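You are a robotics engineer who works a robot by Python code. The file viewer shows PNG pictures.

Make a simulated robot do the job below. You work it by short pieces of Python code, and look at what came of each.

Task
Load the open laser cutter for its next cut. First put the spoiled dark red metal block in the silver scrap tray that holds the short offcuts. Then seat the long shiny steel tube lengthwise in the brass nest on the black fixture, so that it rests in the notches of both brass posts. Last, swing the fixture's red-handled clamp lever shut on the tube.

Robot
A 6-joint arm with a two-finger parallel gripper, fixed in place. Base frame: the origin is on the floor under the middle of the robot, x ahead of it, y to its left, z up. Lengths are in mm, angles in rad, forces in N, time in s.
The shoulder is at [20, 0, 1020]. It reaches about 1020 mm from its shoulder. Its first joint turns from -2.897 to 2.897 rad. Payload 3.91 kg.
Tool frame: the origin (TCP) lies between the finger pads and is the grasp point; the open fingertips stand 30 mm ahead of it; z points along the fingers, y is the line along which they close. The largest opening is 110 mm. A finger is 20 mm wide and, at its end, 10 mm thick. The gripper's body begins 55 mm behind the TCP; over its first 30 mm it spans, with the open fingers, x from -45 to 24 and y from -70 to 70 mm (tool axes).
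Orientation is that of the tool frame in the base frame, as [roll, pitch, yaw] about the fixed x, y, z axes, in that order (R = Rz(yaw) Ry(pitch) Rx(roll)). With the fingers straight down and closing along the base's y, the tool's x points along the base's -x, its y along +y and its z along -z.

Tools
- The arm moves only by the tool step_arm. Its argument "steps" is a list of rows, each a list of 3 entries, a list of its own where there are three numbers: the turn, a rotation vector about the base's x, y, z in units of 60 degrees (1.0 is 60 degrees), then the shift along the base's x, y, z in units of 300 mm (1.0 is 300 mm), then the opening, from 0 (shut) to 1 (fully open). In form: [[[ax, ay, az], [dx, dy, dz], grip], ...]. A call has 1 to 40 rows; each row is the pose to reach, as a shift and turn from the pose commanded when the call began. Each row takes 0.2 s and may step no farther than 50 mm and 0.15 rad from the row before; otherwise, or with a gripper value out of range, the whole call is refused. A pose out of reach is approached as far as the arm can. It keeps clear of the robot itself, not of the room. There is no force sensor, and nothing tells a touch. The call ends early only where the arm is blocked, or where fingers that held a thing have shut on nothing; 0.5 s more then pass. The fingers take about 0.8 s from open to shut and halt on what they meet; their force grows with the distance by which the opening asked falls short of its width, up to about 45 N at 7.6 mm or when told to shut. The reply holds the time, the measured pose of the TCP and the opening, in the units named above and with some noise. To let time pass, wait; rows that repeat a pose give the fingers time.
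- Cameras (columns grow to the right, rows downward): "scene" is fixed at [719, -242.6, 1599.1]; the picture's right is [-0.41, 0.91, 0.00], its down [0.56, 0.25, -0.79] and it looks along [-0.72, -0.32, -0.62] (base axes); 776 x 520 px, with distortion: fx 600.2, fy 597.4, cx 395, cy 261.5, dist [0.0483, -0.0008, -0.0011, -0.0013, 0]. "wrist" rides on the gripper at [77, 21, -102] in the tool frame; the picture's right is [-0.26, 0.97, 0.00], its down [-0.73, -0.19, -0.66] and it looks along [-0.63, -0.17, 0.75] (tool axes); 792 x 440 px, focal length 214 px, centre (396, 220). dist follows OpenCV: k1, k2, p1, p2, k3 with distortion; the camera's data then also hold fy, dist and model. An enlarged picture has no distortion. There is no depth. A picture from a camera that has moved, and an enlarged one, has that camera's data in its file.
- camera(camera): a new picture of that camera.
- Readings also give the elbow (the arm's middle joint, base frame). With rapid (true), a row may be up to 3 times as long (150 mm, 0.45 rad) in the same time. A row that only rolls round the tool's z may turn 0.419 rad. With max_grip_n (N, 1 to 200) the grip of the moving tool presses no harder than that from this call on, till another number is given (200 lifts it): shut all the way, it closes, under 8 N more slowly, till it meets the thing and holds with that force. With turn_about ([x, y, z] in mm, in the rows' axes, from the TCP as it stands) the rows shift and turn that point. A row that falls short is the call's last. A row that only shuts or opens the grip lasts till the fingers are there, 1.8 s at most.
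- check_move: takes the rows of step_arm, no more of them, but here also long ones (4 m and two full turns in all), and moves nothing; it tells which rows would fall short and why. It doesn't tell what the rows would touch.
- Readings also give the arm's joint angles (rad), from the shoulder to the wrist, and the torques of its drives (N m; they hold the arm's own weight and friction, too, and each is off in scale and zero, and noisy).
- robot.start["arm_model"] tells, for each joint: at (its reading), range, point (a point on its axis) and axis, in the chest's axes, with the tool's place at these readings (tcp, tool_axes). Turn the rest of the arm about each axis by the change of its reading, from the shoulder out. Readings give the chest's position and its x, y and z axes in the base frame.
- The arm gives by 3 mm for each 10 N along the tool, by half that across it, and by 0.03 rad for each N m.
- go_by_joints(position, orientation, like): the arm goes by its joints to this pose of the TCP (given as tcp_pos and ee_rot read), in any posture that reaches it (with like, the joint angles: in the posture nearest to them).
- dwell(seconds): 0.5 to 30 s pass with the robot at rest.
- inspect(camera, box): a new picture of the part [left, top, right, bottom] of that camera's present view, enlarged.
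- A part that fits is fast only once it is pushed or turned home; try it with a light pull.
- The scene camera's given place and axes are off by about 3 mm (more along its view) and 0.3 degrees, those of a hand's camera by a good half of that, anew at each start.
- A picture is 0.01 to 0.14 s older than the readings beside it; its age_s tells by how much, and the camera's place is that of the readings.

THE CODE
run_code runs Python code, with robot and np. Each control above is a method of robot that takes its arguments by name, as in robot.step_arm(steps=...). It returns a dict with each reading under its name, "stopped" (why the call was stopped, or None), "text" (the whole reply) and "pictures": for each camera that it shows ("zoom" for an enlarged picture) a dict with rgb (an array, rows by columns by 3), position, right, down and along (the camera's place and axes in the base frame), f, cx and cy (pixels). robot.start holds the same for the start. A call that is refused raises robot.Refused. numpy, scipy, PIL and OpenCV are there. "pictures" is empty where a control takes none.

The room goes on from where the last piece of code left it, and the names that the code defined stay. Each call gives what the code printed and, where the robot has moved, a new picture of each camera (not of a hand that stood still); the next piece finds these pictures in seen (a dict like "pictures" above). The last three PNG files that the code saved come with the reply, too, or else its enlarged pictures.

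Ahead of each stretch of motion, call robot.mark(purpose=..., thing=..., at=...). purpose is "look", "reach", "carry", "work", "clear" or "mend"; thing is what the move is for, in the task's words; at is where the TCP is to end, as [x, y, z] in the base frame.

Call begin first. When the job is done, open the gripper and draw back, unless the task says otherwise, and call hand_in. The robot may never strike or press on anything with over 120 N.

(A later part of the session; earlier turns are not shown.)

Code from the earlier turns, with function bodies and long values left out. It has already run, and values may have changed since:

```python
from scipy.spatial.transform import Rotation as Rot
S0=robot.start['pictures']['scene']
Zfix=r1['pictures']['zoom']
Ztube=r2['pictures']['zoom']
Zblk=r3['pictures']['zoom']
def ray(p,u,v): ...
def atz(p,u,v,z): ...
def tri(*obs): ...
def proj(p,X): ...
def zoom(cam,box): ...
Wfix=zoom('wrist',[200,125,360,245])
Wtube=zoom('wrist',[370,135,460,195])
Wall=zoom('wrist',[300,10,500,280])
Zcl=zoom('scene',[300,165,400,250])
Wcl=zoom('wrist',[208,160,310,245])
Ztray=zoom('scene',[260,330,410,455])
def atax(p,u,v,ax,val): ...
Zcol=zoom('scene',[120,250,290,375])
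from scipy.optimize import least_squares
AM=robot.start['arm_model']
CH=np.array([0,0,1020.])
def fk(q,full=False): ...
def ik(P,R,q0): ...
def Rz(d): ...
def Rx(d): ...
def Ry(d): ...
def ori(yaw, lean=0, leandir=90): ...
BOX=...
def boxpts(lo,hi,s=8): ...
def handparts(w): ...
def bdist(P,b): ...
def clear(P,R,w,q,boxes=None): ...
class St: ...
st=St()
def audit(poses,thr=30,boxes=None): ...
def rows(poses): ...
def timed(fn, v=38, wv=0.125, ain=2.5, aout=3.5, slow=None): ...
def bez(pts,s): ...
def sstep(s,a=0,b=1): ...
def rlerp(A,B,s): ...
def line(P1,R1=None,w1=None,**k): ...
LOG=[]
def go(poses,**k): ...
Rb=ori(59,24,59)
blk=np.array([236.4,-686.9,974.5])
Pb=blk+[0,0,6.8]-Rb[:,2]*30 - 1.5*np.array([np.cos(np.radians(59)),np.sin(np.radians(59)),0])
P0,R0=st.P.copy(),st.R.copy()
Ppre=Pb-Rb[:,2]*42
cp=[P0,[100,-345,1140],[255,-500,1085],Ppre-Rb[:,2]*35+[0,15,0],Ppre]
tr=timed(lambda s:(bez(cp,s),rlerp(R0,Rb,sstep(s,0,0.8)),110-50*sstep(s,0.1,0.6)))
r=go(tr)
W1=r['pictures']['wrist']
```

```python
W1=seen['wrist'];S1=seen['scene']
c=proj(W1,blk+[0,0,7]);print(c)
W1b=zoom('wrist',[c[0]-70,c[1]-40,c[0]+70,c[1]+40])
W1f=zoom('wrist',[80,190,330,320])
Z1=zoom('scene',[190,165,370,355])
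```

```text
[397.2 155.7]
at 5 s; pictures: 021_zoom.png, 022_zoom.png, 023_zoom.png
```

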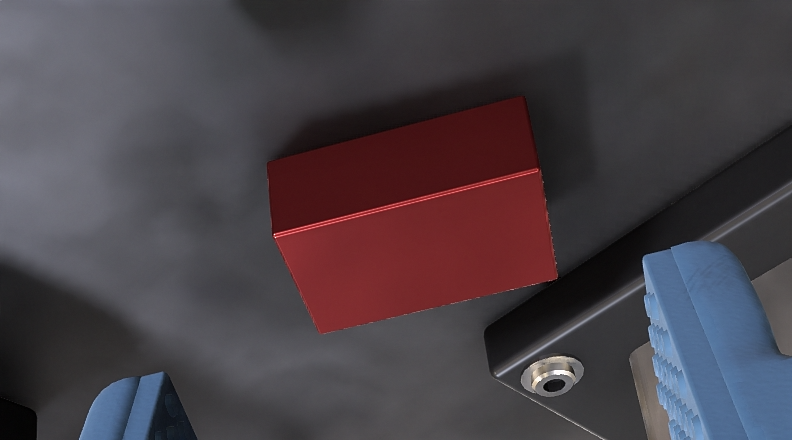

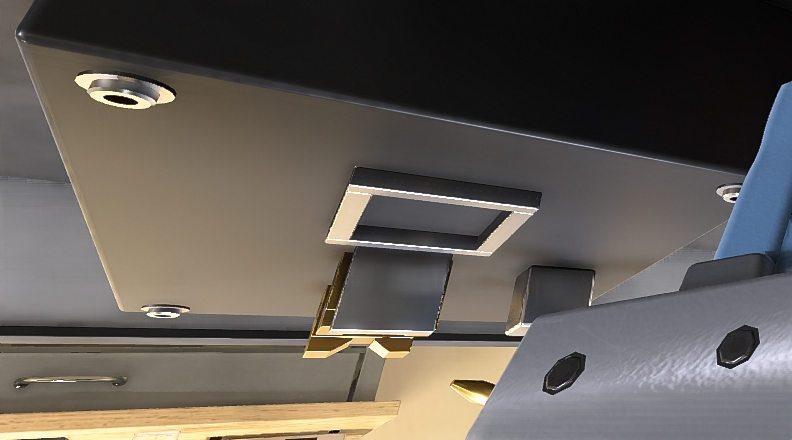

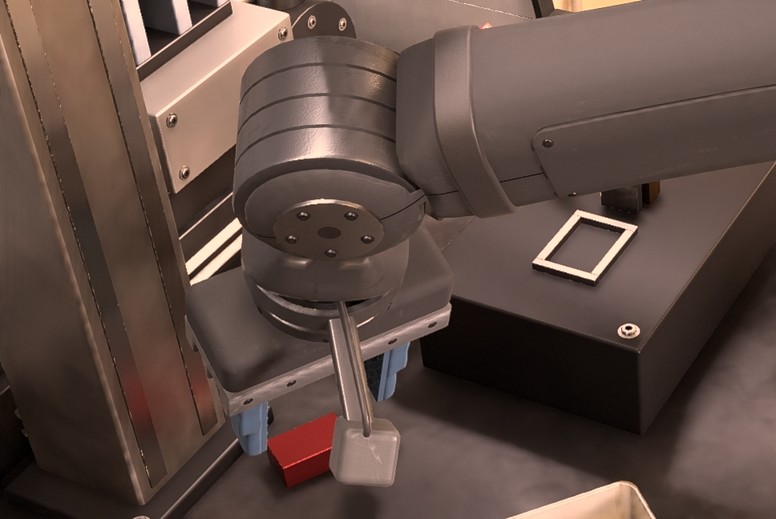

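```python
OBS={} # name -> list of (view, pic,u,v)
def ob(n,*l):
    OBS.setdefault(n,[]).extend(l)
s=lambda p,u,v:('S',p,u,v)
w=lambda k,p,u,v:(k,p,u,v)
ob('ts1',s(Ztube,359,293),w(0,Wtube,394,238))
ob('ts2',s(S0,534.5,256.5),w(0,Wall,383,94))
ob('ts3',s(S0,469,403.5),w(0,Wall,442.5,353.5))
ob('tubeA',s(Ztube,285,155),w(0,Wtube,276,154))
ob('tubeB',s(Ztube,450,382),w(0,Wtube,493,278))
ob('fs1',s(Zfix,621,195),w(0,Wfix,410,62),w(1,W1f,163,315))
ob('fs2',s(Zfix,421,463),w(0,Wfix,614,396),w(1,W1f,122,99))
ob('nozzle',s(Zcl,469,238),w(0,Wcl,383,192),w(1,W1f,450,384))
ob('A--',s(Zcl,555,243),w(0,Wcl,385,96));ob('A-+',s(Zcl,535,267),w(0,Wcl,411,131))
ob('A+-',s(Zcl,649,266),w(0,Wcl,460,77));ob('A++',s(Zcl,630,292),w(0,Wcl,485,112))
ob('B--',s(Zcl,477,335),w(0,Wcl,478,214));ob('B-+',s(Zcl,454,361),w(0,Wcl,501,245))
ob('B+-',s(Zcl,573,358),w(0,Wcl,547,197));ob('B++',s(Zcl,551,387),w(0,Wcl,570,228))
ob('st-+',s(Zcl,440,377),w(0,Wcl,521,274),w(1,W1f,435,331))
ob('st++',s(Zcl,524,399),w(0,Wcl,580,261),w(1,W1f,331,329))
ob('st--',s(Zcl,447,368),w(0,Wcl,514,263));ob('st+-',s(Zcl,531,389),w(0,Wcl,573,250))
ob('fr1',s(Zfix,376,398),w(1,W1f,348,185));ob('fr2',s(Zfix,290,375),w(1,W1f,541,207))
ob('fr3',s(Zfix,433,325),w(1,W1f,326,242));ob('fr4',s(Zfix,351,304),w(1,W1f,490,255),w(0,Wcl,551,275))
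ob('bt1',s(Zblk,281,332),w(1,W1b,540,169));ob('bt2',s(Zblk,485,243),w(1,W1b,273,236))
ob('bt3',s(Zblk,227,254),w(1,W1b,557,280));ob('bt4',s(Zblk,430,168),w(1,W1b,321,333))
ob('bb1',s(Zblk,293,389),w(1,W1b,524,96));ob('bb2',s(Zblk,495,302),w(1,W1b,267,162))
ob('ps',s(Zblk,184,151),w(1,W1b,554,385))
CORR={}
def fixcam(k,p):
    if k not in CORR and k!='S': k='W'
    c=CORR[k];A=np.array([p['right'],p['down'],p['along']]).T
    A2=A@Rot.from_rotvec(c[3:]).as_matrix();q=dict(p)
    q['position']=np.array(p['position'])+A@c[:3];q['right'],q['down'],q['along']=A2.T;return q
def bundle(show=True):
    names=list(OBS);views=sorted({o[0] for l in OBS.values() for o in l if o[0]!='S'})
    X0=np.array([tri(*[o[1:] for o in OBS[n]])[0] for n in names]);nc=12+6*len(views)
    sS=np.array([3,3,5,.005,.005,.005]);sW=np.array([1.7,1.7,2.5,.003,.003,.003]);sV=np.array([.6,.6,.6,.002,.002,.002])
    def f(x):
        CORR['S']=x[:6]*sS;CORR['W']=x[6:12]*sW
        for i,k in enumerate(views): CORR[k]=CORR['W']+x[12+6*i:18+6*i]*sV
        X=x[nc:].reshape(-1,3);res=list(x[:nc]);cache={}
        for n,P in zip(names,X):
            for k,p,u,v in OBS[n]:
                if id(p) not in cache: cache[id(p)]=fixcam(k,p)
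                res+=list((proj(cache[id(p)],P)-[u,v])/1.5)
        return np.array(res)
    so=least_squares(f,np.r_[np.zeros(nc),X0.ravel()],loss='soft_l1');rs=f(so.x)
    PT=dict(zip(names,so.x[nc:].reshape(-1,3)))
    print('rms',rs[nc:].std().round(2),'S',so.x[:6],'W',so.x[6:12]);i=nc
    for n in names:
        m=2*len(OBS[n])
        if show is True or (show and n in show): print(n,PT[n],np.abs(rs[i:i+m]).max().round(1))
        i+=m
    return PT
PT=bundle()
```

```text
rms 0.28 S [-0.1  0.2 -0.5 -0.1 -0.1  0.2] W [-0.7 -0.  -0.2  0.3 -0.3 -0.1]
ts1 [  59.  -358.9  973.8] 0.4
ts2 [-111.8 -358.5  973. ] 0.3
ts3 [ 229.5 -359.1  972.5] 0.1
tubeA [  26.4 -384.2  975.2] 0.0
tubeB [  77.5 -334.9  975.1] 0.5
fs1 [ -69.5 -546.  1037.5] 0.7
fs2 [ 136.8 -546.5 1037.2] 0.5
nozzle [  -6.5 -626.3 1070.6] 0.6
A-- [ -32.  -613.6 1057.1] 0.4
A-+ [ -18.9 -613.4 1057.5] 0.1
A+- [ -31.8 -585.5 1057.4] 0.0
A++ [ -18.8 -585.3 1057.2] 0.6
B-- [  16.2 -613.3 1057.1] 0.2
B-+ [  29.9 -613.2 1057.5] 0.0
B+- [  15.9 -585.5 1057.5] 0.1
B++ [  29.7 -585.3 1057.2] 0.1
st-+ [  41.4 -611.6 1060.3] 0.9
st++ [  41.5 -587.5 1060.4] 0.8
st-- [  36.8 -611.6 1060.1] 0.2
st+- [  36.8 -587.5 1060.5] 0.2
fr1 [ 110.  -580.  1039.1] 0.1
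fr2 [ 110.1 -619.7 1038.4] 0.2
fr3 [  56.8 -580.3 1039.2] 0.2
fr4 [  57.7 -619.  1039.2] 0.3
bt1 [ 260.2 -688.8  987. ] 0.1
bt2 [ 224.1 -670.2  984.3] 0.2
bt3 [ 247.  -710.2  986.6] 1.5
bt4 [ 215.  -687.7  988.4] 0.2
bb1 [ 259.8 -689.5  971.8] 0.1
bb2 [ 222.2 -671.9  966.7] 0.2
ps [ 228.5 -733.3  986.8] 0.0
at 5 s; pictures: none, as the robot has not moved
```

```python
cw=fixcam(1,W1b);cs=fixcam('S',Zblk)
top=np.array([atz(cw,u,v,986.6) for u,v in [(540,169),(273,236),(557,280),(321,333)]])
tops=np.array([atz(cs,u,v,986.6) for u,v in [(281,332),(485,243),(227,254),(430,168)]])
print(top,tops,[atz(cw,u,v,972.3) for u,v in [(524,96),(267,162)]])
d=(top[0]-top[1]+top[2]-top[3])/2;ang=np.degrees(np.arctan2(d[1],d[0]));print(top.mean(0),ang,np.linalg.norm(d))
ZT=972.3
BOX['table']=([-132,-900,900],[700,-300,ZT]);BOX['fix']=([-80,-674,970],[148,-535,1035.5]);BOX['plate']=([218,-815,970],[329,-725,984]);BOX['rim']=([-132,-328.5,900],[700,-295,987])
blk=np.r_[top.mean(0)[:2],ZT];yb=ang+90
assert abs(yb-59)<4 and np.linalg.norm(blk[:2]-[236.4,-686.9])<5
Rb=ori(yb,24,yb);ub=np.array([np.cos(np.radians(yb)),np.sin(np.radians(yb)),0])
Pb=blk+[0,0,7.3]-Rb[:,2]*30-1.0*ub+[0,0.7,0]
tr=line(Pb,Rb,56,v=14);audit(tr)
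robot.mark(purpose='reach',thing='dark red metal block',at=Pb.tolist())
r=go(tr+[(Pb,Rb,0)],max_grip_n=30)
W2b=zoom('wrist',[300,130,500,250])
```

```text
[[ 260.  -689.2  986.6]
 [ 226.  -668.4  986.6]
 [ 246.8 -710.5  986.6]
 [ 213.4 -689.4  986.6]] [[ 259.9 -689.2  986.6]
 [ 225.9 -668.6  986.6]
 [ 247.5 -709.9  986.6]
 [ 213.3 -689.1  986.6]] [array([ 260. , -689. ,  972.3]), array([ 226.3, -668.1,  972.3])]
[ 236.5 -689.4  986.6] -31.81103227500342 39.677747671625006
7 rows; [((3.2, 6), ('fing', 'table')), ((7.7, 6), ('fing', 'plate')), ((19.7, 6), ('fing', 'col')), ((21.3, 6), ('body', 'col'))]
q end [1.16, 0.82, 0.0, 1.02, -0.39, 1.09, 1.11] min [1.14, 0.76, 0.0, 1.02, -0.39, 1.09, 1.09] max [1.16, 0.82, 0.0, 1.02, -0.38, 1.14, 1.11] dq [0.01, 0.02, 0.0, 0.0, 0.0, 0.01, 0.0]
time_s: 8.0
tcp_pos: [241.6, -678.7, 1007.4]
ee_rot: [-3.139, 0.419, 1.015]
opening: 39.0
joint angles: [1.157, 0.82, 0.0, 1.016, -0.389, 1.093, 1.112]
joint torques: [-0.8, -26.56, 0.46, -10.22, -0.38, -0.3, -0.05]
elbow: [136.1, -260.7, 1328.2]
joints allow a turn about the tool's z of: [1.745, -4.014]
chest position: [-0.4, -0.3, 1019.4]
chest axes: [[1.0, 0.0, 0.0], [0.0, 1.0, 0.0], [0.0, 0.0, 1.0]]
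stopped None err [-0.9  0.4  0.4] rot err mrad [ 1.1  2.1 -1.6]
at 8 s; pictures: scene, wrist, 025_zoom.png
```

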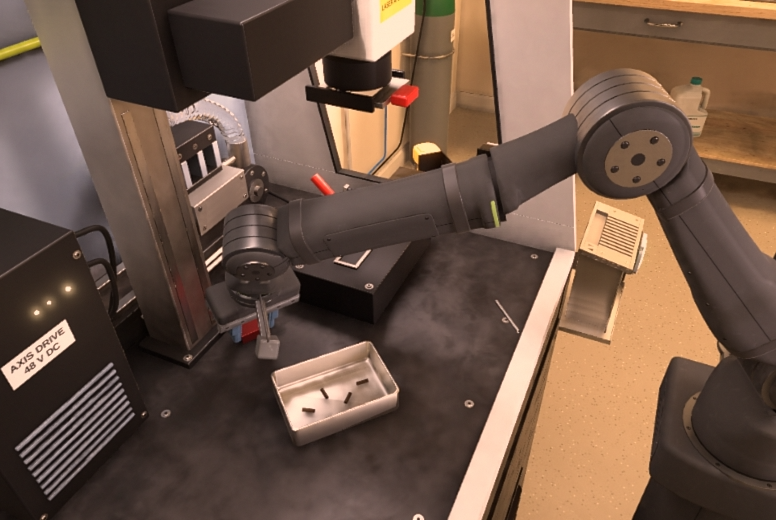

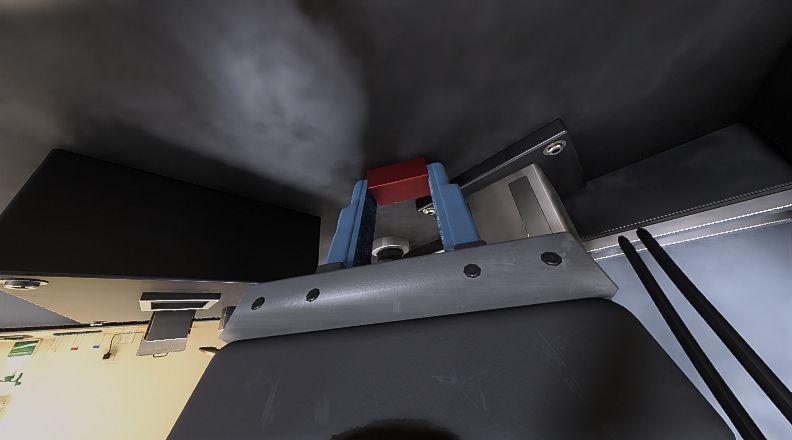

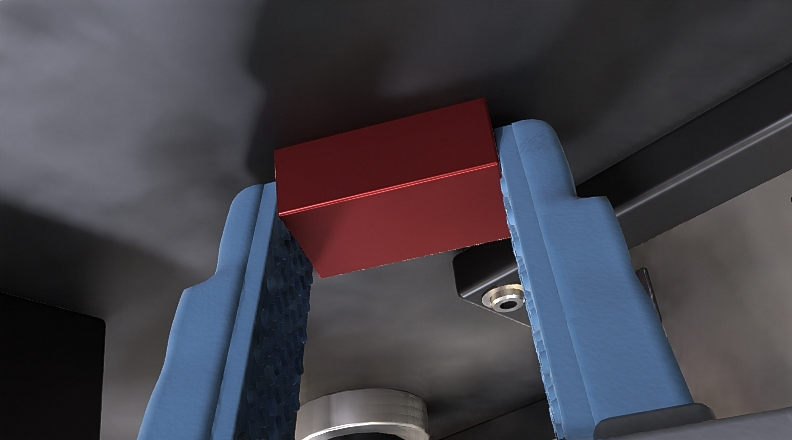

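```python
ct=fixcam('S',Ztray)
def pose(r): return np.array(r['tcp_pos']),Rot.from_euler('xyz',r['ee_rot']).as_matrix()
for h in (28,31,34):
    # rim outer edge points on 4 sides
    sides=dict(near=[(260,406),(620,273)],far=[(160,163),(495,50)],left=[(126,215),(203,400)],right=[(549,68),(650,235)])
    S={k:np.array([atz(ct,u,v,ZT+h) for u,v in l]) for k,l in sides.items()}
    d=S['far'][0]-S['far'][1];a=np.arctan2(d[1],d[0]);U=np.array([np.cos(a),np.sin(a),0]);V=np.array([-np.sin(a),np.cos(a),0])
    print(h,np.degrees(a),'v',S['near']@V,S['far']@V,'u',S['left']@U,S['right']@U,'near bottom v',[atz(ct,u,v,ZT+1)@V for u,v in [(260,476),(630,336)]],'far floor v',[atz(ct,u,v,ZT+3)@V for u,v in [(180,247),(500,130)]])
for e in [((252,329),(305,336)),((332,246),(356,282)),((451,262),(431,302)),((477,223),(525,209))]:
    print([(round(atz(ct,*p,ZT+4.5)@U,1),round(atz(ct,*p,ZT+4.5)@V,1)) for p in e])
Pm,Rm=pose(r);c2=fixcam('W',W2b)
def intool(c,u,v,ax,val,Pm,Rm):
    o,d=ray(c,u,v);o=Rm.T@(o-Pm);d=Rm.T@d;return o+d*(val-o[ax])/d[ax]
print('tips',intool(c2,495,128,0,10,Pm,Rm),intool(c2,276,182,0,10,Pm,Rm),intool(c2,276,182,1,-19.5,Pm,Rm))
print('step',intool(c2,577,197,0,10,Pm,Rm),intool(c2,608,197,0,10,Pm,Rm),intool(c2,184,290,0,10,Pm,Rm),intool(c2,216,274,0,10,Pm,Rm))
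print('blk',[atz(c2,u,v,ZT) for u,v in [(485,97),(275,150)]])
W2f=zoom('wrist',[120,280,250,365])
```

```text
28 -40.4245712028672 v [-160.  -159.2] [-261.2 -261.2] u [631.2 630.6] [487.8 488.1] near bottom v [np.float64(-156.64618122399543), np.float64(-155.66253338774715)] far floor v [np.float64(-247.1335214075596), np.float64(-249.18687574701372)]
31 -40.42457120286724 v [-157.8 -157. ] [-258.5 -258.5] u [631.6 630.9] [488.9 489.2] near bottom v [np.float64(-156.64618122399492), np.float64(-155.66253338774675)] far floor v [np.float64(-247.13352140755913), np.float64(-249.18687574701332)]
34 -40.42457120286726 v [-155.6 -154.8] [-255.7 -255.7] u [631.9 631.3] [490.  490.3] near bottom v [np.float64(-156.64618122399474), np.float64(-155.66253338774658)] far floor v [np.float64(-247.1335214075589), np.float64(-249.18687574701315)]
[(np.float64(606.0), np.float64(-205.4)), (np.float64(592.2), np.float64(-196.0))]
[(np.float64(572.7), np.float64(-225.5)), (np.float64(570.8), np.float64(-208.8))]
[(np.float64(541.0), np.float64(-203.4)), (np.float64(552.5), np.float64(-191.4))]
[(np.float64(527.5), np.float64(-214.4)), (np.float64(511.3), np.float64(-213.2))]
tips [10.  22.9 24.8] [ 10.  -18.   24.1] [  7.4 -19.5  29.1]
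step [10.  32.2 -2.2] [10.  36.3 -3.9] [ 10.  -30.6  -4.1] [ 10.  -25.5  -1.5]
blk [array([ 259.3, -692.3,  972.3]), array([ 224.4, -671.1,  972.3])]
at 8 s; pictures: 027_zoom.png
```

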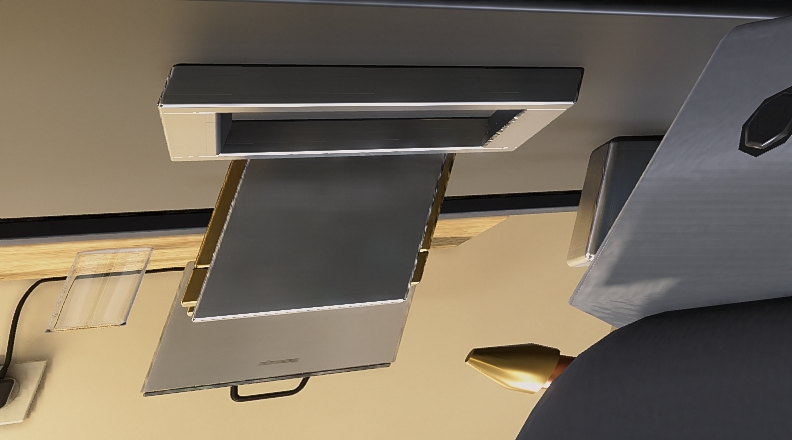

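```python
ob('ps',w(2,W2b,509,304));ob('nozzle',w(2,W2f,468,355));ob('st-+',w(2,W2f,407,299));ob('st++',w(2,W2f,192,318))
ob('fr1',w(2,W2f,158,106));ob('fr2',w(2,W2f,577,102));ob('fr3',w(2,W2f,171,161));ob('fr4',w(2,W2f,509,151))
PT=bundle(['ps','nozzle','st-+','st++','fr1','fr2','fr3','fr4','ts1','tubeA','tubeB','bb1','bt1'])
for k in (0,1,2): print(k,(CORR[k]-CORR['W'])*[1,1,1,1000,1000,1000])
c2=fixcam(2,W2b)
print('blk',[atz(c2,u,v,ZT) for u,v in [(485,97),(275,150)]],[atz(c2,u,v,986.6) for u,v in [(498,163),(279,215),(323,278)]])
print(Rm.T@(W2b['position']-Pm), np.round(Rm.T@np.array([W2b['right'],W2b['down'],W2b['along']]).T,4).tolist())
```

```text
rms 0.35 S [-0.2  0.  -0.   0.  -0.1  0.2] W [-1.3  0.2 -0.  -0.  -0.1  0. ]
ts1 [  59.2 -359.8  975.6] 0.5
tubeA [  26.7 -385.1  977.1] 0.0
tubeB [  77.7 -336.   976.9] 0.5
nozzle [  -6.1 -626.4 1071.9] 1.0
st-+ [  41.8 -611.7 1061.9] 1.0
st++ [  41.7 -587.7 1061.8] 0.8
fr1 [ 109.9 -580.2 1040.7] 0.4
fr2 [ 111.3 -619.2 1040.8] 0.7
fr3 [  57.6 -580.3 1041.2] 0.5
fr4 [  58.  -618.5 1041.2] 1.3
bt1 [ 259.5 -688.7  988.4] 0.1
bb1 [ 259.  -689.3  973.2] 0.1
ps [ 228.2 -732.8  988.6] 0.8
0 [-0.1  0.1  0.  -0.2 -0.1 -0.4]
1 [ 0.4  0.9 -0.5 -0.4  0.5 -0.9]
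2 [-0.6 -1.2  0.5  0.6 -0.6  1.4]
blk [array([ 258.7, -690.3,  972.3]), array([ 224.3, -669.4,  972.3])] [array([ 258.3, -690.8,  986.6]), array([ 223.8, -669.9,  986.6]), array([ 210.8, -691.6,  986.6])]
[  76.3   20.9 -102.8] [[-0.2552, -0.7289, -0.6352], [0.9669, -0.1929, -0.1671], [-0.0008, -0.6569, 0.754]]
at 8 s; pictures: none, as the robot has not moved
```

```python
tgt=535*U-231.5*V+[0,0,ZT+2.8]
dR=Rz(-40.4+90-yb);Rt=dR@Rb;Pt=tgt+dR@(Pb-blk)
P0,R0=st.P.copy(),st.R.copy()
cp=[P0,P0+[4,8,55],(P0+Pt)/2+[0,0,70],Pt+[0,0,85],Pt+[0,0,50],Pt]
tr=timed(lambda s:(bez(cp,s),rlerp(R0,Rt,sstep(s,0.1,0.7)),0),v=26,slow=lambda s:1+0.8*sstep(s,0.7,1),aout=4)
B2={k:v for k,v in BOX.items() if k!='tray'};audit(tr,40,B2)
for P,R,_ in tr:
    b=P+R@Rb.T@(blk-Pb);print(round(b@U),round(b@V),round(b[2]-ZT,1),end=' | ')
```

```text
14 rows; [((6.0, 13), ('fing', 'table')), ((21.9, 0), ('body', 'col')), ((23.2, 0), ('fing', 'plate')), ((35.0, 0), ('fing', 'col'))]
q end [0.99, 0.54, 0.0, 1.47, -0.47, 1.06, 1.51] min [0.99, 0.51, 0.0, 1.02, -0.47, 1.06, 1.11] max [1.16, 0.81, 0.0, 1.47, -0.38, 1.19, 1.51] dq [0.03, 0.05, 0.0, 0.07, 0.01, 0.04, 0.06]
627 -371 3.2 | 624 -366 18.3 | 616 -352 36.4 | 604 -334 49.5 | 591 -315 58.6 | 578 -295 64.5 | 564 -275 66.8 | 550 -254 63.3 | 539 -238 49.3 | 536 -233 31.5 | 535 -232 17.1 | 535 -232 7.6 | 535 -232 3.4 | 535 -232 2.8 |
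at 8 s; pictures: none, as the robot has not moved
```

```python
robot.mark(purpose='carry',thing='dark red metal block to the silver scrap tray',at=Pt.tolist())
r=go(tr)
W3b=zoom('wrist',[260,90,540,260])
Z3=zoom('scene',[260,310,420,455])
```

```text
time_s: 11.0
tcp_pos: [265.0, -512.3, 1009.6]
ee_rot: [3.14, 0.419, 0.866]
opening: 39.0
joint angles: [0.984, 0.543, 0.0, 1.468, -0.466, 1.059, 1.508]
joint torques: [-0.65, -18.78, 0.45, -8.44, -0.42, -0.1, 0.0]
elbow: [125.1, -156.5, 1394.0]
joints allow a turn about the tool's z of: [1.396, -4.363]
chest position: [-0.4, -0.2, 1019.4]
chest axes: [[1.0, 0.0, 0.0], [0.0, 1.0, -0.0001], [0.0, 0.0001, 1.0]]
stopped None err [ 0.5  1.6 -0.2] rot err mrad [-1. -1.  1.]
at 11 s; pictures: scene, wrist, 029_zoom.png, 030_zoom.png
```

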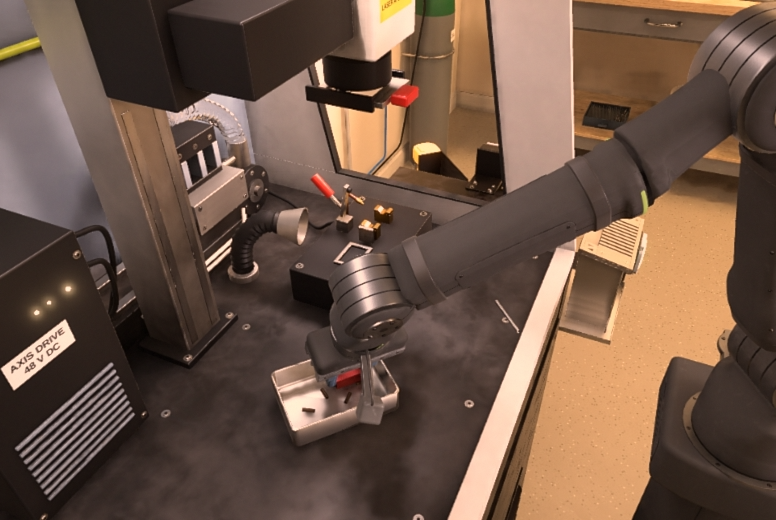

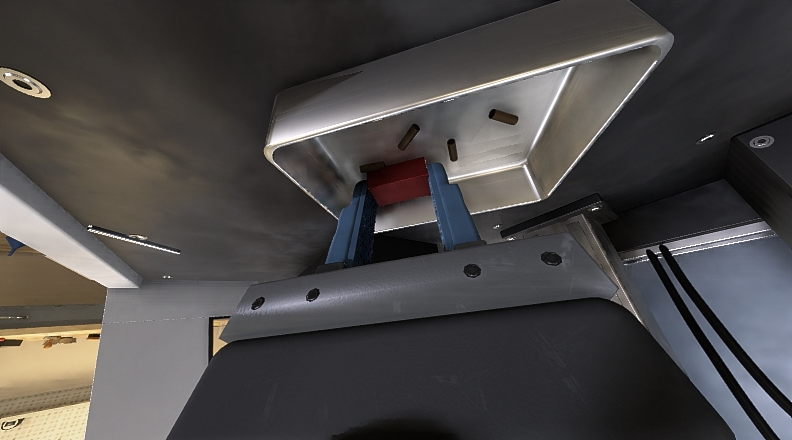

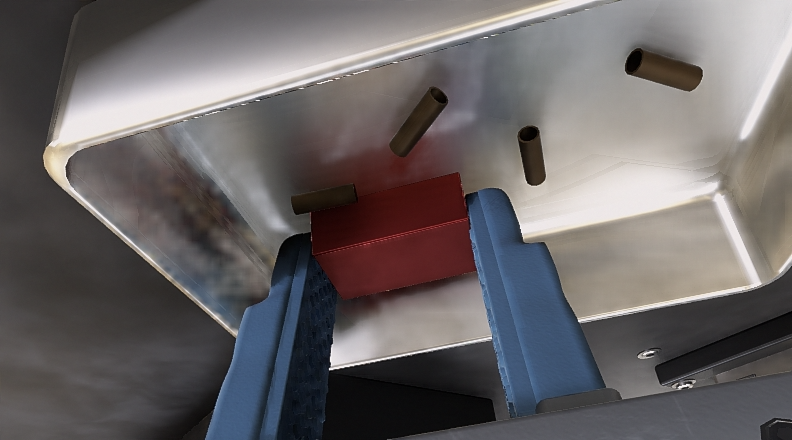

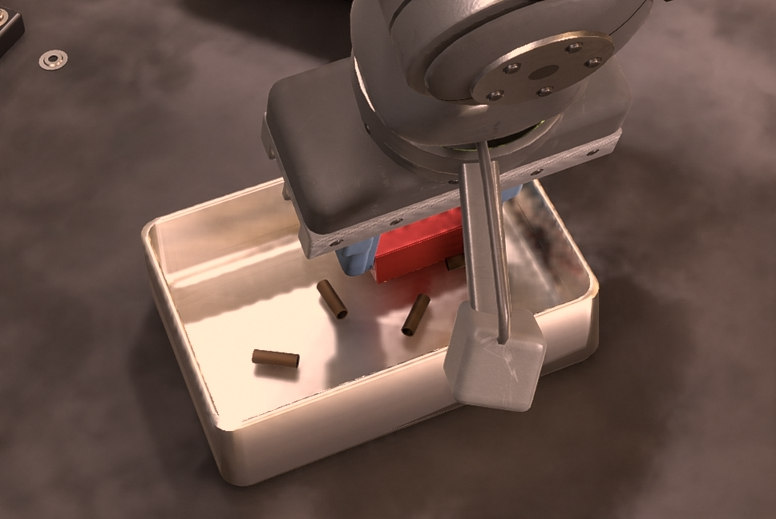

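```python
W3t=zoom('wrist',[70,210,200,290])
W3s=zoom('wrist',[0,50,100,115])
Zs3=zoom('scene',[430,375,510,430])
```

```text
at 11 s; pictures: 032_zoom.png, 033_zoom.png, 034_zoom.png
```

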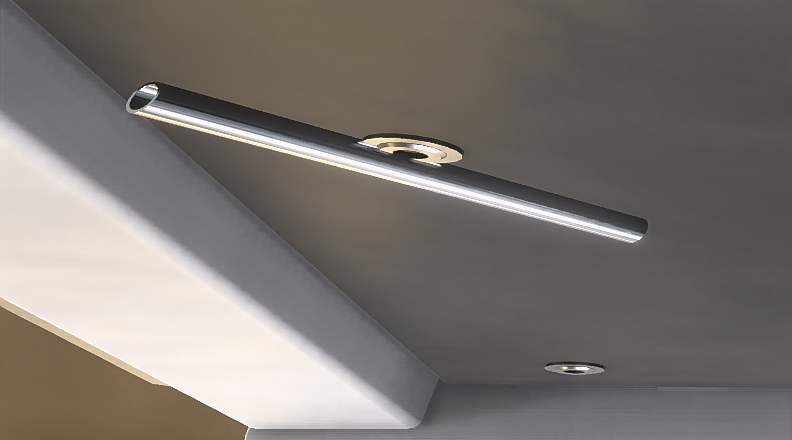

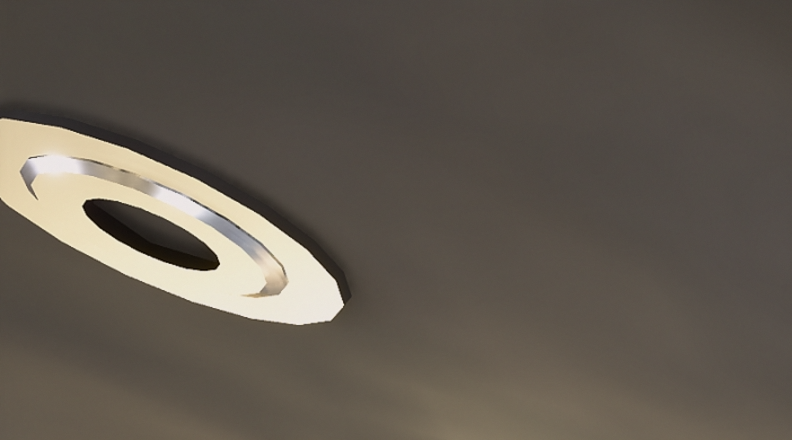

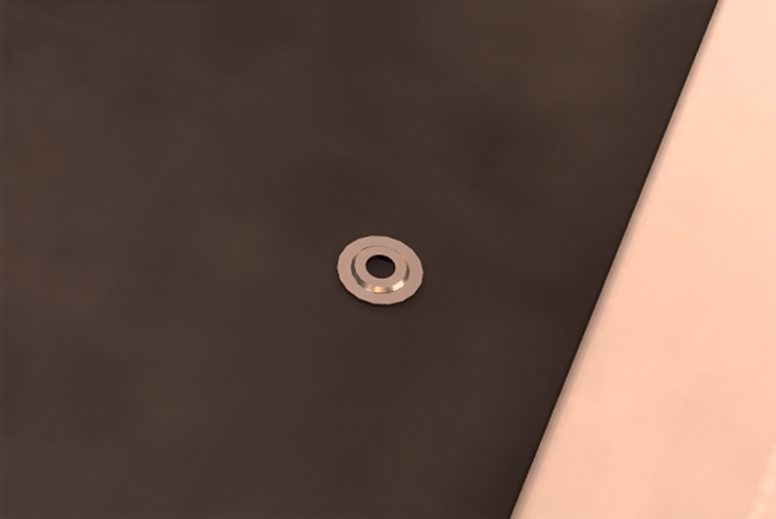

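```python
ob('tubeA',w(3,W3t,638,231));ob('tubeB',w(3,W3t,143,98));ob('ts1',w(3,W3t,409,156));ob('ts2',w(3,W3t,574,371))
OBS['ts3']=[s(Zs3,380,266),w(0,Wall,442.5,353.5),w(3,W3s,151,235)]
ob('oc1',s(Z3,297,361),w(3,W3b,634,62));ob('oc2',s(Z3,342,314),w(3,W3b,528,134));ob('oc3',s(Z3,408,331),w(3,W3b,437,95))
PT=bundle()
for k in (0,1,2,3): print(k,(CORR[k]-CORR['W'])*[1,1,1,1000,1000,1000])
c3=fixcam(3,W3t);ax=PT['tubeB']-PT['tubeA'];print(np.linalg.norm(ax),np.degrees(np.arctan2(ax[1],ax[0])));ax/=np.linalg.norm(ax)
def onplane(c,u,v,P,n):
    o,d=ray(c,u,v);return o+d*((P-o)@n)/(d@n)
print([round(np.linalg.norm(onplane(c3,u,v,PT['tubeB'],ax)-PT['tubeB']),2) for u,v in [(126,108),(155,83),(131,113),(159,90),(136,89),(149,106)]])
```

```text
rms 0.37 S [-0.3  0.2 -0.1  0.1 -0.1  0.3] W [-1.2  0.2  0.1  0.1 -0.4  0. ]
ts1 [  59.4 -359.8  975.3] 1.0
ts2 [-111.  -359.3  975.3] 0.4
ts3 [ 229.2 -360.2  974.3] 0.2
tubeA [  26.7 -385.3  976.2] 0.6
tubeB [  77.5 -336.5  976. ] 1.5
fs1 [ -68.9 -546.6 1038.6] 0.7
fs2 [ 136.9 -547.  1038.3] 0.6
nozzle [  -6.1 -626.7 1071.4] 1.0
A-- [ -31.5 -613.9 1058.2] 0.4
A-+ [ -18.4 -613.8 1058.5] 0.1
A+- [ -31.4 -586.  1058.4] 0.1
A++ [ -18.3 -585.8 1058.2] 0.6
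B-- [  16.6 -613.7 1058.1] 0.2
B-+ [  30.2 -613.6 1058.5] 0.0
B+- [  16.3 -586.  1058.4] 0.1
B++ [  30.  -585.8 1058.2] 0.1
st-+ [  41.8 -612.  1061.5] 1.0
st++ [  41.8 -588.  1061.4] 0.8
st-- [  37.1 -611.9 1061.1] 0.2
st+- [  37.1 -587.9 1061.4] 0.1
fr1 [ 110.  -580.5 1040.2] 0.4
fr2 [ 111.4 -619.6 1040.3] 0.7
fr3 [  57.7 -580.6 1040.7] 0.5
fr4 [  58.  -618.8 1040.7] 1.3
bt1 [ 259.6 -689.2  987.9] 0.1
bt2 [ 222.6 -671.4  984. ] 0.0
bt3 [ 246.5 -710.4  987.5] 1.6
bt4 [ 214.5 -688.   989.4] 0.1
bb1 [ 259.2 -689.8  972.7] 0.1
bb2 [ 220.8 -673.   966.5] 0.3
ps [ 228.2 -733.3  988. ] 0.7
oc1 [ 323.3 -534.4  977.8] 0.1
oc2 [ 298.6 -530.   978. ] 0.1
oc3 [ 295.8 -504.5  977.8] 0.6
0 [-0.1 -0.   0.1  0.2 -0.2 -0.5]
1 [ 0.6  0.5 -0.4 -0.2  1.  -0.7]
2 [-0.4 -1.7  0.7  0.7 -0.2  1.4]
3 [-0.2  0.3 -0.2 -0.6 -1.1  0.1]
70.44412146757907 43.93701584745653
[np.float64(2.4), np.float64(2.42), np.float64(2.47), np.float64(2.52), np.float64(2.79), np.float64(2.78)]
at 11 s; pictures: none, as the robot has not moved
```

```python
ZT=973.6;BOX['table']=([-132,-900,900],[700,-300,ZT]);B2={k:v for k,v in BOX.items() if k!='tray'}
tc=(PT['tubeA']+PT['tubeB'])/2;Rg=ori(43.9);Pg=np.r_[tc[:2],ZT+30.5];Ppre=Pg+[0,0,20]
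P0,R0=st.P.copy(),st.R.copy()
cp=[P0,P0-R0[:,2]*55+[0,0,10],P0-R0[:,2]*70+[0,0,30],Ppre+[30,-20,70],Ppre+[0,0,35],Ppre]
tr=timed(lambda s:(bez(cp,s),rlerp(R0,Rg,sstep(s,0.2,0.85)),47-25*sstep(s,0.3,0.7)),v=34,ain=3)
audit(tr,40,B2)
ok=True
for P,R,w_ in tr[:8]:
    f=handparts(w_)['fing']@R.T+P;low=f[f[:,2]<ZT+38]
    if len(low):
        print('below rim+7: u',(low@U).min().round(),(low@U).max().round(),'v',(low@V).min().round(),(low@V).max().round())
        ok&=(low@U).min()>493 and (low@V).max()<-165
assert ok
robot.mark(purpose='clear',thing='dark red metal block',at=P0.tolist())
r=go([(P0,R0,47)])
robot.mark(purpose='reach',thing='long shiny steel tube',at=Pg.tolist())
r=go(tr)
W4t=zoom('wrist',[300,90,500,230])
Z4=zoom('scene',[260,330,410,455])
Z4t=zoom('scene',[460,265,560,345])
```

```text
14 rows; [((7.4, 0), ('fing', 'table')), ((12.5, 13), ('fing', 'rim'))]
q end [1.48, 0.12, 0.0, 1.93, -0.0, 1.09, 0.89] min [0.97, 0.11, 0.0, 1.46, -0.46, 1.06, 0.89] max [1.48, 0.54, 0.0, 1.93, -0.0, 1.19, 1.51] dq [0.08, 0.07, 0.0, 0.05, 0.07, 0.05, 0.08]
below rim+7: u 496.0 573.0 v -240.0 -209.0
below rim+7: u 501.0 568.0 v -235.0 -210.0
time_s: 11.8
tcp_pos: [266.1, -514.1, 1008.8]
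ee_rot: [-3.141, 0.419, 0.866]
opening: 47.0
joint angles: [0.983, 0.543, 0.0, 1.47, -0.466, 1.058, 1.508]
joint torques: [-0.43, -20.06, 0.4, -9.37, -0.43, -0.14, -0.07]
elbow: [125.1, -156.5, 1394.0]
joints allow a turn about the tool's z of: [1.396, -4.363]
chest position: [-0.4, -0.3, 1019.4]
chest axes: [[1.0, 0.0, 0.0], [0.0, 1.0, 0.0], [0.0, 0.0, 1.0]]
stopped None err [ 1.6 -0.2 -1. ] rot err mrad [0.3 0.5 0.1]
time_s: 15.0
tcp_pos: [52.3, -360.7, 1023.6]
ee_rot: [-3.139, 0.004, 0.769]
opening: 21.8
joint angles: [1.478, 0.122, 0.0, 1.93, -0.003, 1.087, 0.895]
joint torques: [-0.67, -9.14, 0.54, -9.04, -0.1, -0.08, -0.03]
elbow: [22.9, -19.4, 1439.0]
joints allow a turn about the tool's z of: [2.094, -3.84]
chest position: [-0.4, -0.3, 1019.4]
chest axes: [[1.0, 0.0, 0.0], [0.0, 1.0, 0.0], [0.0, 0.0, 1.0]]
stopped None err [ 0.2  0.2 -0.5] rot err mrad [-0.9  4.7  2.8]
at 15 s; pictures: scene, wrist, 037_zoom.png, 038_zoom.png, 039_zoom.png
```

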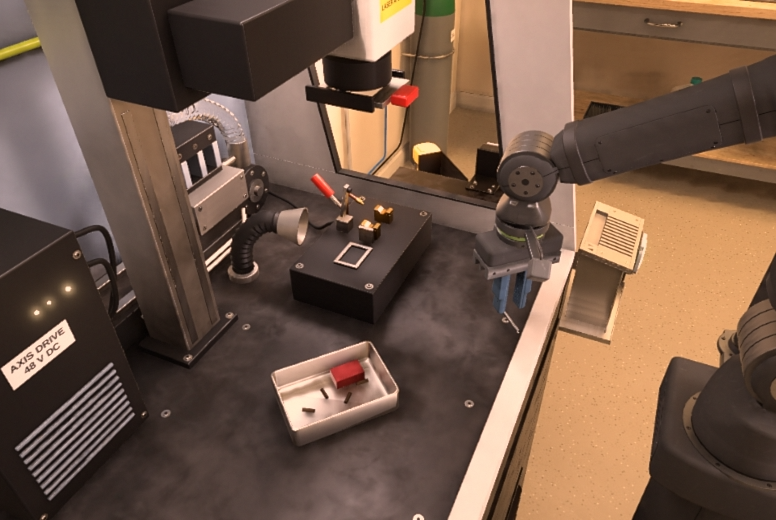

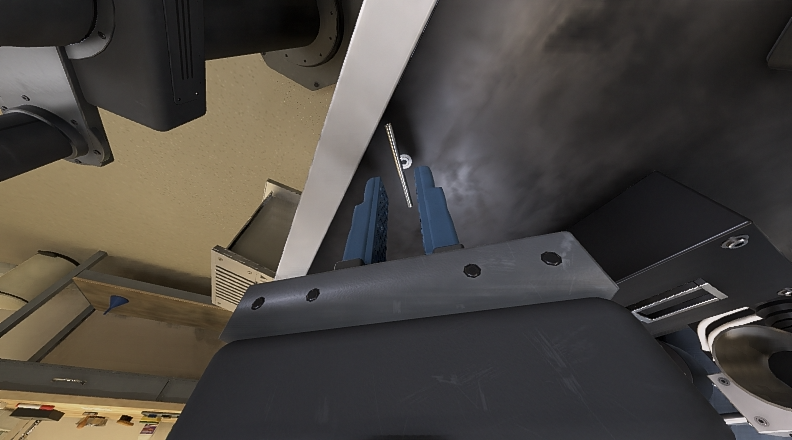

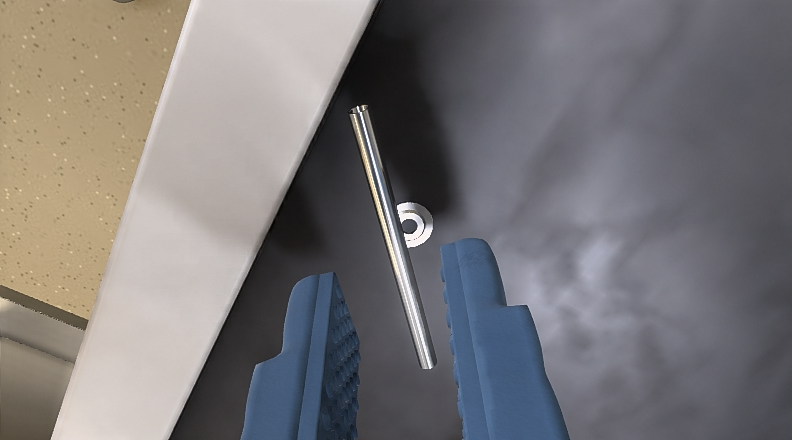

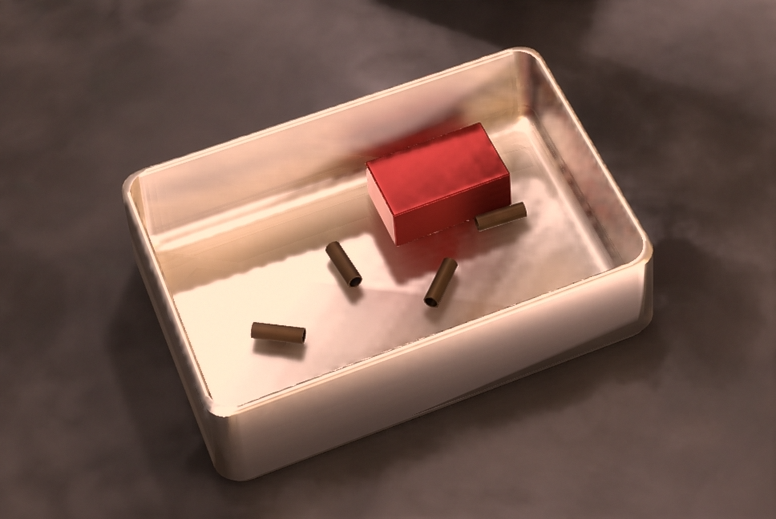

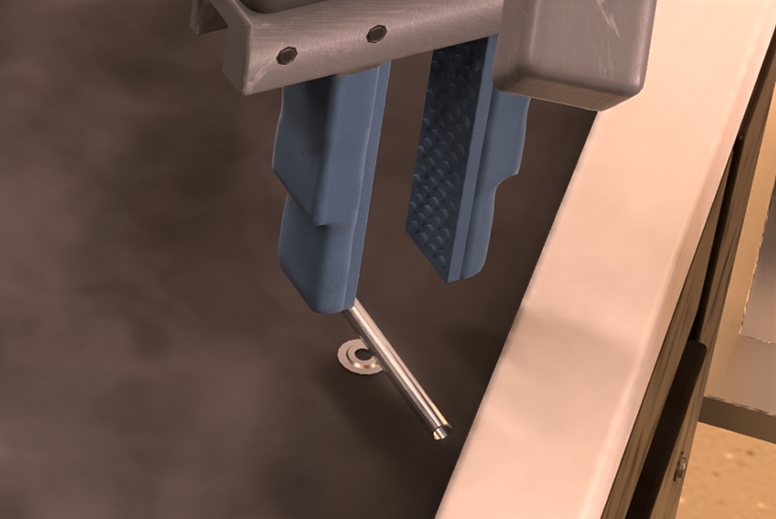

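```python
ob('tubeA',w(4,W4t,429,365));ob('tubeB',w(4,W4t,359,110));ob('ts1',w(4,W4t,409,226))
ob('tipL',s(Z4t,447,282),w(4,W4t,333,272));ob('tipR',s(Z4t,354,306),w(4,W4t,441,245))
PT=bundle(['tubeA','tubeB','ts1','tipL','tipR','A--','A++','B--','B++','st--','st+-'])
Pm,Rm=pose(r)
for n in ['tubeA','tubeB','tipL','tipR']: print(n,Rm.T@(PT[n]-Pm))
cs=fixcam('S',Z4t);print('far tip corner',Rm.T@(atz(cs,406,230,PT['tipL'][2])-Pm))
print(fk(r['joint angles'])[0])
```

```text
rms 0.36 S [-0.2  0.3  0.2  0.  -0.2  0.2] W [-1.5 -0.1  0.3  0.2 -0.1 -0.1]
ts1 [  58.9 -360.1  974.5] 0.9
tubeA [  26.3 -385.6  975.4] 0.6
tubeB [  77.  -336.8  975.3] 1.7
A-- [ -31.8 -614.1 1057.3] 0.4
A++ [ -18.6 -586.  1057.4] 0.6
B-- [  16.3 -613.8 1057.3] 0.2
B++ [  29.8 -586.  1057.4] 0.1
st-- [  36.8 -612.1 1060.3] 0.2
st+- [  36.8 -588.1 1060.6] 0.1
tipL [  50.1 -345.4  995.1] 0.1
tipR [  67.1 -362.3  995.7] 0.1
tubeA [-35.8  -0.   48.3]
tubeB [34.6  0.1 48.1]
tipL [  9.2 -12.5  28.5]
tipR [ 9.7 11.5 27.9]
far tip corner [ -9.7 -12.3  28.6]
[  53.1 -360.9 1023.8]
at 15 s; pictures: none, as the robot has not moved
```

```python
Pg=np.array([51.8,-361.1,1002.4])
robot.mark(purpose='reach',thing='long shiny steel tube',at=Pg.tolist())
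tr=line(Pg,Rg,18,v=10)
r=go(tr+[(Pg,Rg,0)],max_grip_n=25)
W5t=zoom('wrist',[320,120,480,240])
Z5t=zoom('scene',[460,275,560,345])
```

```text
time_s: 17.7
tcp_pos: [52.2, -361.3, 1002.3]
ee_rot: [-3.139, 0.004, 0.769]
opening: 3.2
joint angles: [1.48, 0.155, 0.0, 1.958, -0.003, 1.026, 0.894]
joint torques: [-0.65, -9.67, 0.39, -8.53, -0.02, -0.03, -0.07]
elbow: [21.4, -37.0, 1442.1]
joints allow a turn about the tool's z of: [2.094, -3.84]
chest position: [-0.4, -0.3, 1019.4]
chest axes: [[1.0, 0.0, 0.0], [0.0, 1.0, 0.0], [0.0, 0.0, 1.0]]
stopped None err [ 0.4 -0.2 -0.1] rot err mrad [-0.9  4.7  2.8]
at 18 s; pictures: scene, wrist, 042_zoom.png, 043_zoom.png
```

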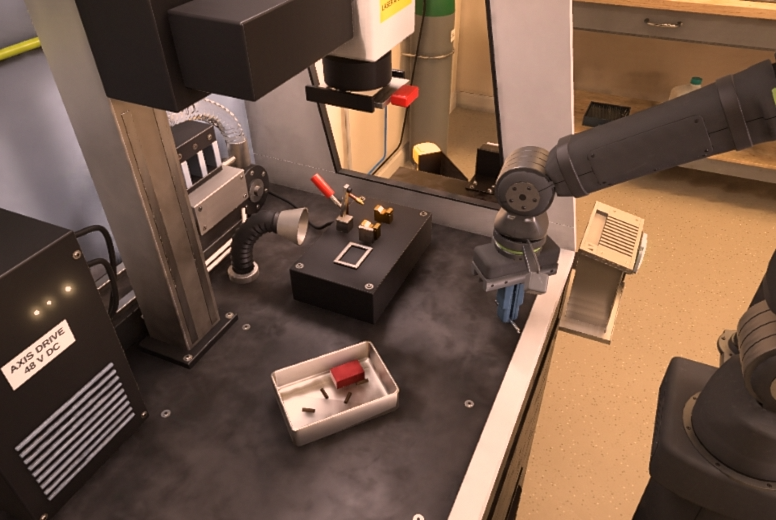

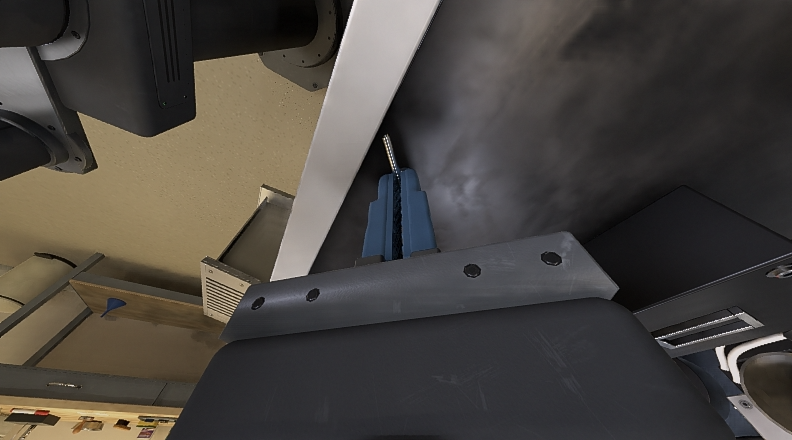

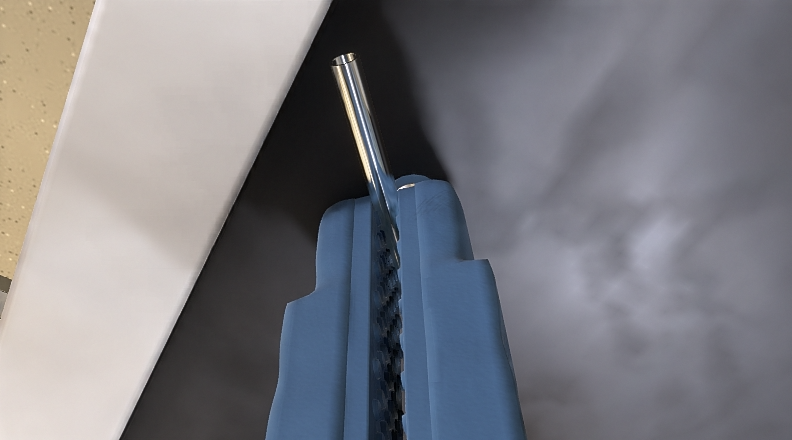

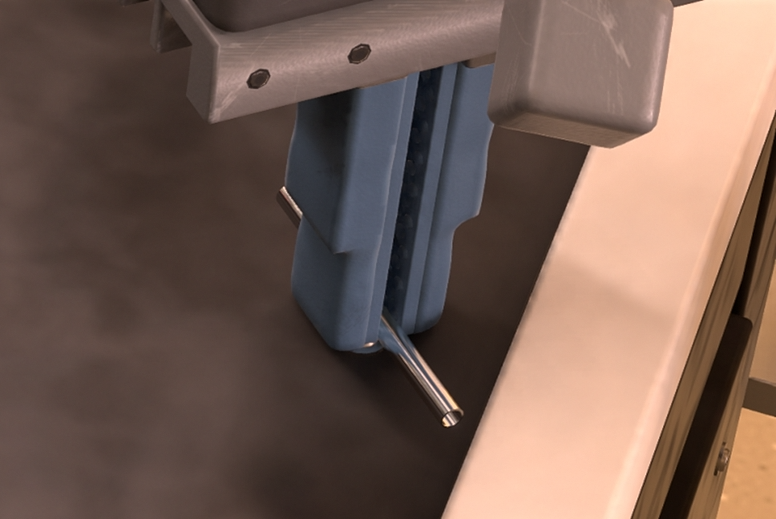

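```python
Pm,Rm=pose(r)
cs=fixcam('S',Z5t);cw=fixcam('W',W5t)
eB,e=tri((cs,452,418),(cw,343,60));eA=atz(cs,283,192,eB[2]);print(Rm.T@(eB-Pm),e,Rm.T@(eA-Pm))
tin=np.array([-0.5,0,27.0])
FIX=dict(postA=([-31.8,-614,1035],[-18.5,-586,1057.6]),postB=([16.2,-614,1035],[30,-586,1057.6]),stop=([36.8,-612,1035],[41.7,-588,1061]),
 noz=([-9.5,-660,1066],[-3,-626.5,1095]),cbase=([14,-657,1035],[32.5,-636,1057]))
LEV=dict(carm=([18,-650,1057],[28,-633,1120]),handle=([16,-703,1075],[30,-650,1127]))
B3={**BOX,**FIX,**LEV}
Rn=ori(0,40,90);nest=np.array([-1.0,-600.0,1055.3]);Pn=nest-Rn@tin;Ppre=Pn+[0,3,13]
P0,R0=st.P.copy(),st.R.copy()
cp=[P0,P0+[0,0,70],(P0+Ppre)/2+[0,20,75],Ppre+[0,40,25],Ppre]
tr=timed(lambda s:(bez(cp,s),rlerp(R0,Rn,sstep(s,0.08,0.72)),0),v=30,aout=4.5)
audit(tr,40,B3)
audit([(Pn,Rn,16)],40,B3)
for P,R,_ in tr: print((P+R@tin).round(),end=' ')
print(robot.check_move(steps=rows(tr))['text'])
```

```text
[35.7 -1.  26.4] [0.5, 0.5] [-35.5  -0.1  26.7]
16 rows; [((2.5, 0), ('fing', 'table')), ((7.0, 15), ('fing', 'postB')), ((8.2, 15), ('fing', 'postA')), ((13.3, 15), ('wrist', 'tab')), ((18.6, 0), ('fing', 'rim')), ((19.9, 15), ('fing', 'noz')), ((21.5, 15), ('fore', 'tab')), ((24.1, 15), ('fing', 'fix')), ((27.3, 15), ('fing', 'stop')), ((27.7, 15), ('fing', 'carm')), ((33.5, 15), ('fing', 'cbase')), ((35.9, 15), ('flange', 'tab'))]
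q end [1.62, 0.29, 0.0, 1.68, 0.06, 0.47, 1.48] min [1.48, 0.04, 0.0, 1.68, -0.0, 0.47, 0.89] max [1.62, 0.29, 0.0, 1.95, 0.1, 1.11, 1.51] dq [0.02, 0.06, 0.0, 0.06, 0.03, 0.1, 0.1]
1 rows; [((5.9, 0), ('fing', 'fix')), ((6.7, 0), ('fing', 'postB')), ((8.0, 0), ('fing', 'postA')), ((10.9, 0), ('fing', 'noz')), ((17.6, 0), ('wrist', 'tab')), ((19.3, 0), ('fing', 'carm')), ((22.1, 0), ('fing', 'cbase')), ((25.6, 0), ('fore', 'tab')), ((27.3, 0), ('fing', 'stop')), ((36.4, 0), ('fing', 'handle'))]
q end [1.62, 0.31, 0.0, 1.69, 0.07, 0.44, 1.47] min [1.62, 0.31, 0.0, 1.69, 0.07, 0.44, 1.47] max [1.62, 0.31, 0.0, 1.69, 0.07, 0.44, 1.47] dq [0.14, 0.16, 0.0, 0.27, 0.07, 0.59, 0.58]
[  51. -362.  979.] [  50. -365.  998.] [  47. -379. 1022.] [  44. -395. 1037.] [  41. -410. 1048.] [  37. -424. 1057.] [  33. -440. 1064.] [  29. -456. 1071.] [  25. -474. 1076.] [  19. -495. 1081.] [  12. -523. 1085.] [   5. -550. 1083.] [   1. -575. 1078.] [  -1. -590. 1072.] [  -1. -596. 1069.] [  -1. -597. 1068.] every row is in reach
at 18 s; pictures: scene, wrist
```

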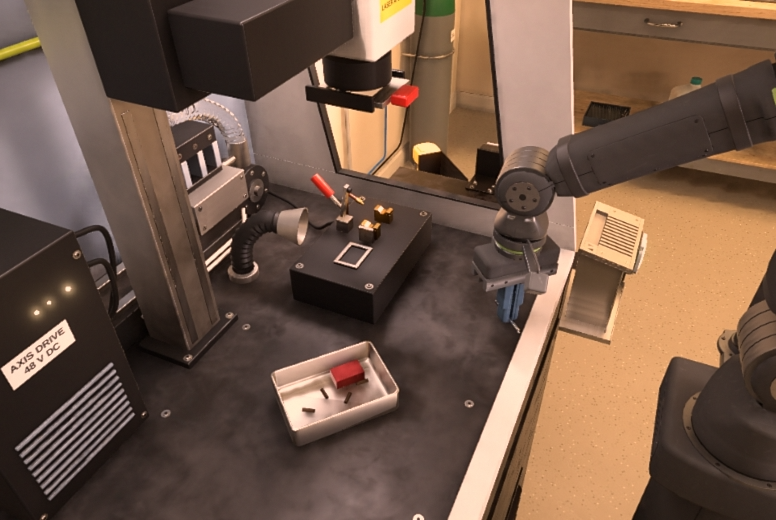

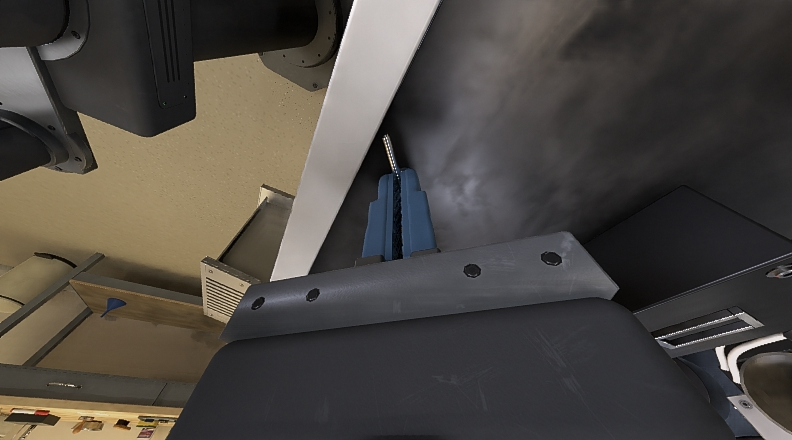

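```python
robot.mark(purpose='carry',thing='long shiny steel tube to the brass nest',at=Pn.tolist())
r=go(tr)
W6=zoom('wrist',[320,100,480,220])
Z6=zoom('scene',[335,185,415,250])
W6c=zoom('wrist',[400,90,640,260])
```

```text
time_s: 21.3
tcp_pos: [-0.7, -579.4, 1088.7]
ee_rot: [2.443, 0.003, 0.0]
opening: 3.5
joint angles: [1.616, 0.291, 0.0, 1.682, 0.061, 0.469, 1.482]
joint torques: [-1.12, -14.79, 0.32, -10.4, -0.06, -0.73, 0.01]
elbow: [16.7, -91.0, 1432.3]
joints allow a turn about the tool's z of: [1.571, -4.363]
chest position: [-0.4, -0.4, 1019.4]
chest axes: [[1.0, 0.0, 0.0], [0.0, 1.0, 0.0001], [0.0, -0.0001, 1.0]]
stopped None err [-0.2  0.2 -0.3] rot err mrad [-0.5  3.   0. ]
at 21 s; pictures: scene, wrist, 048_zoom.png, 049_zoom.png, 050_zoom.png
```

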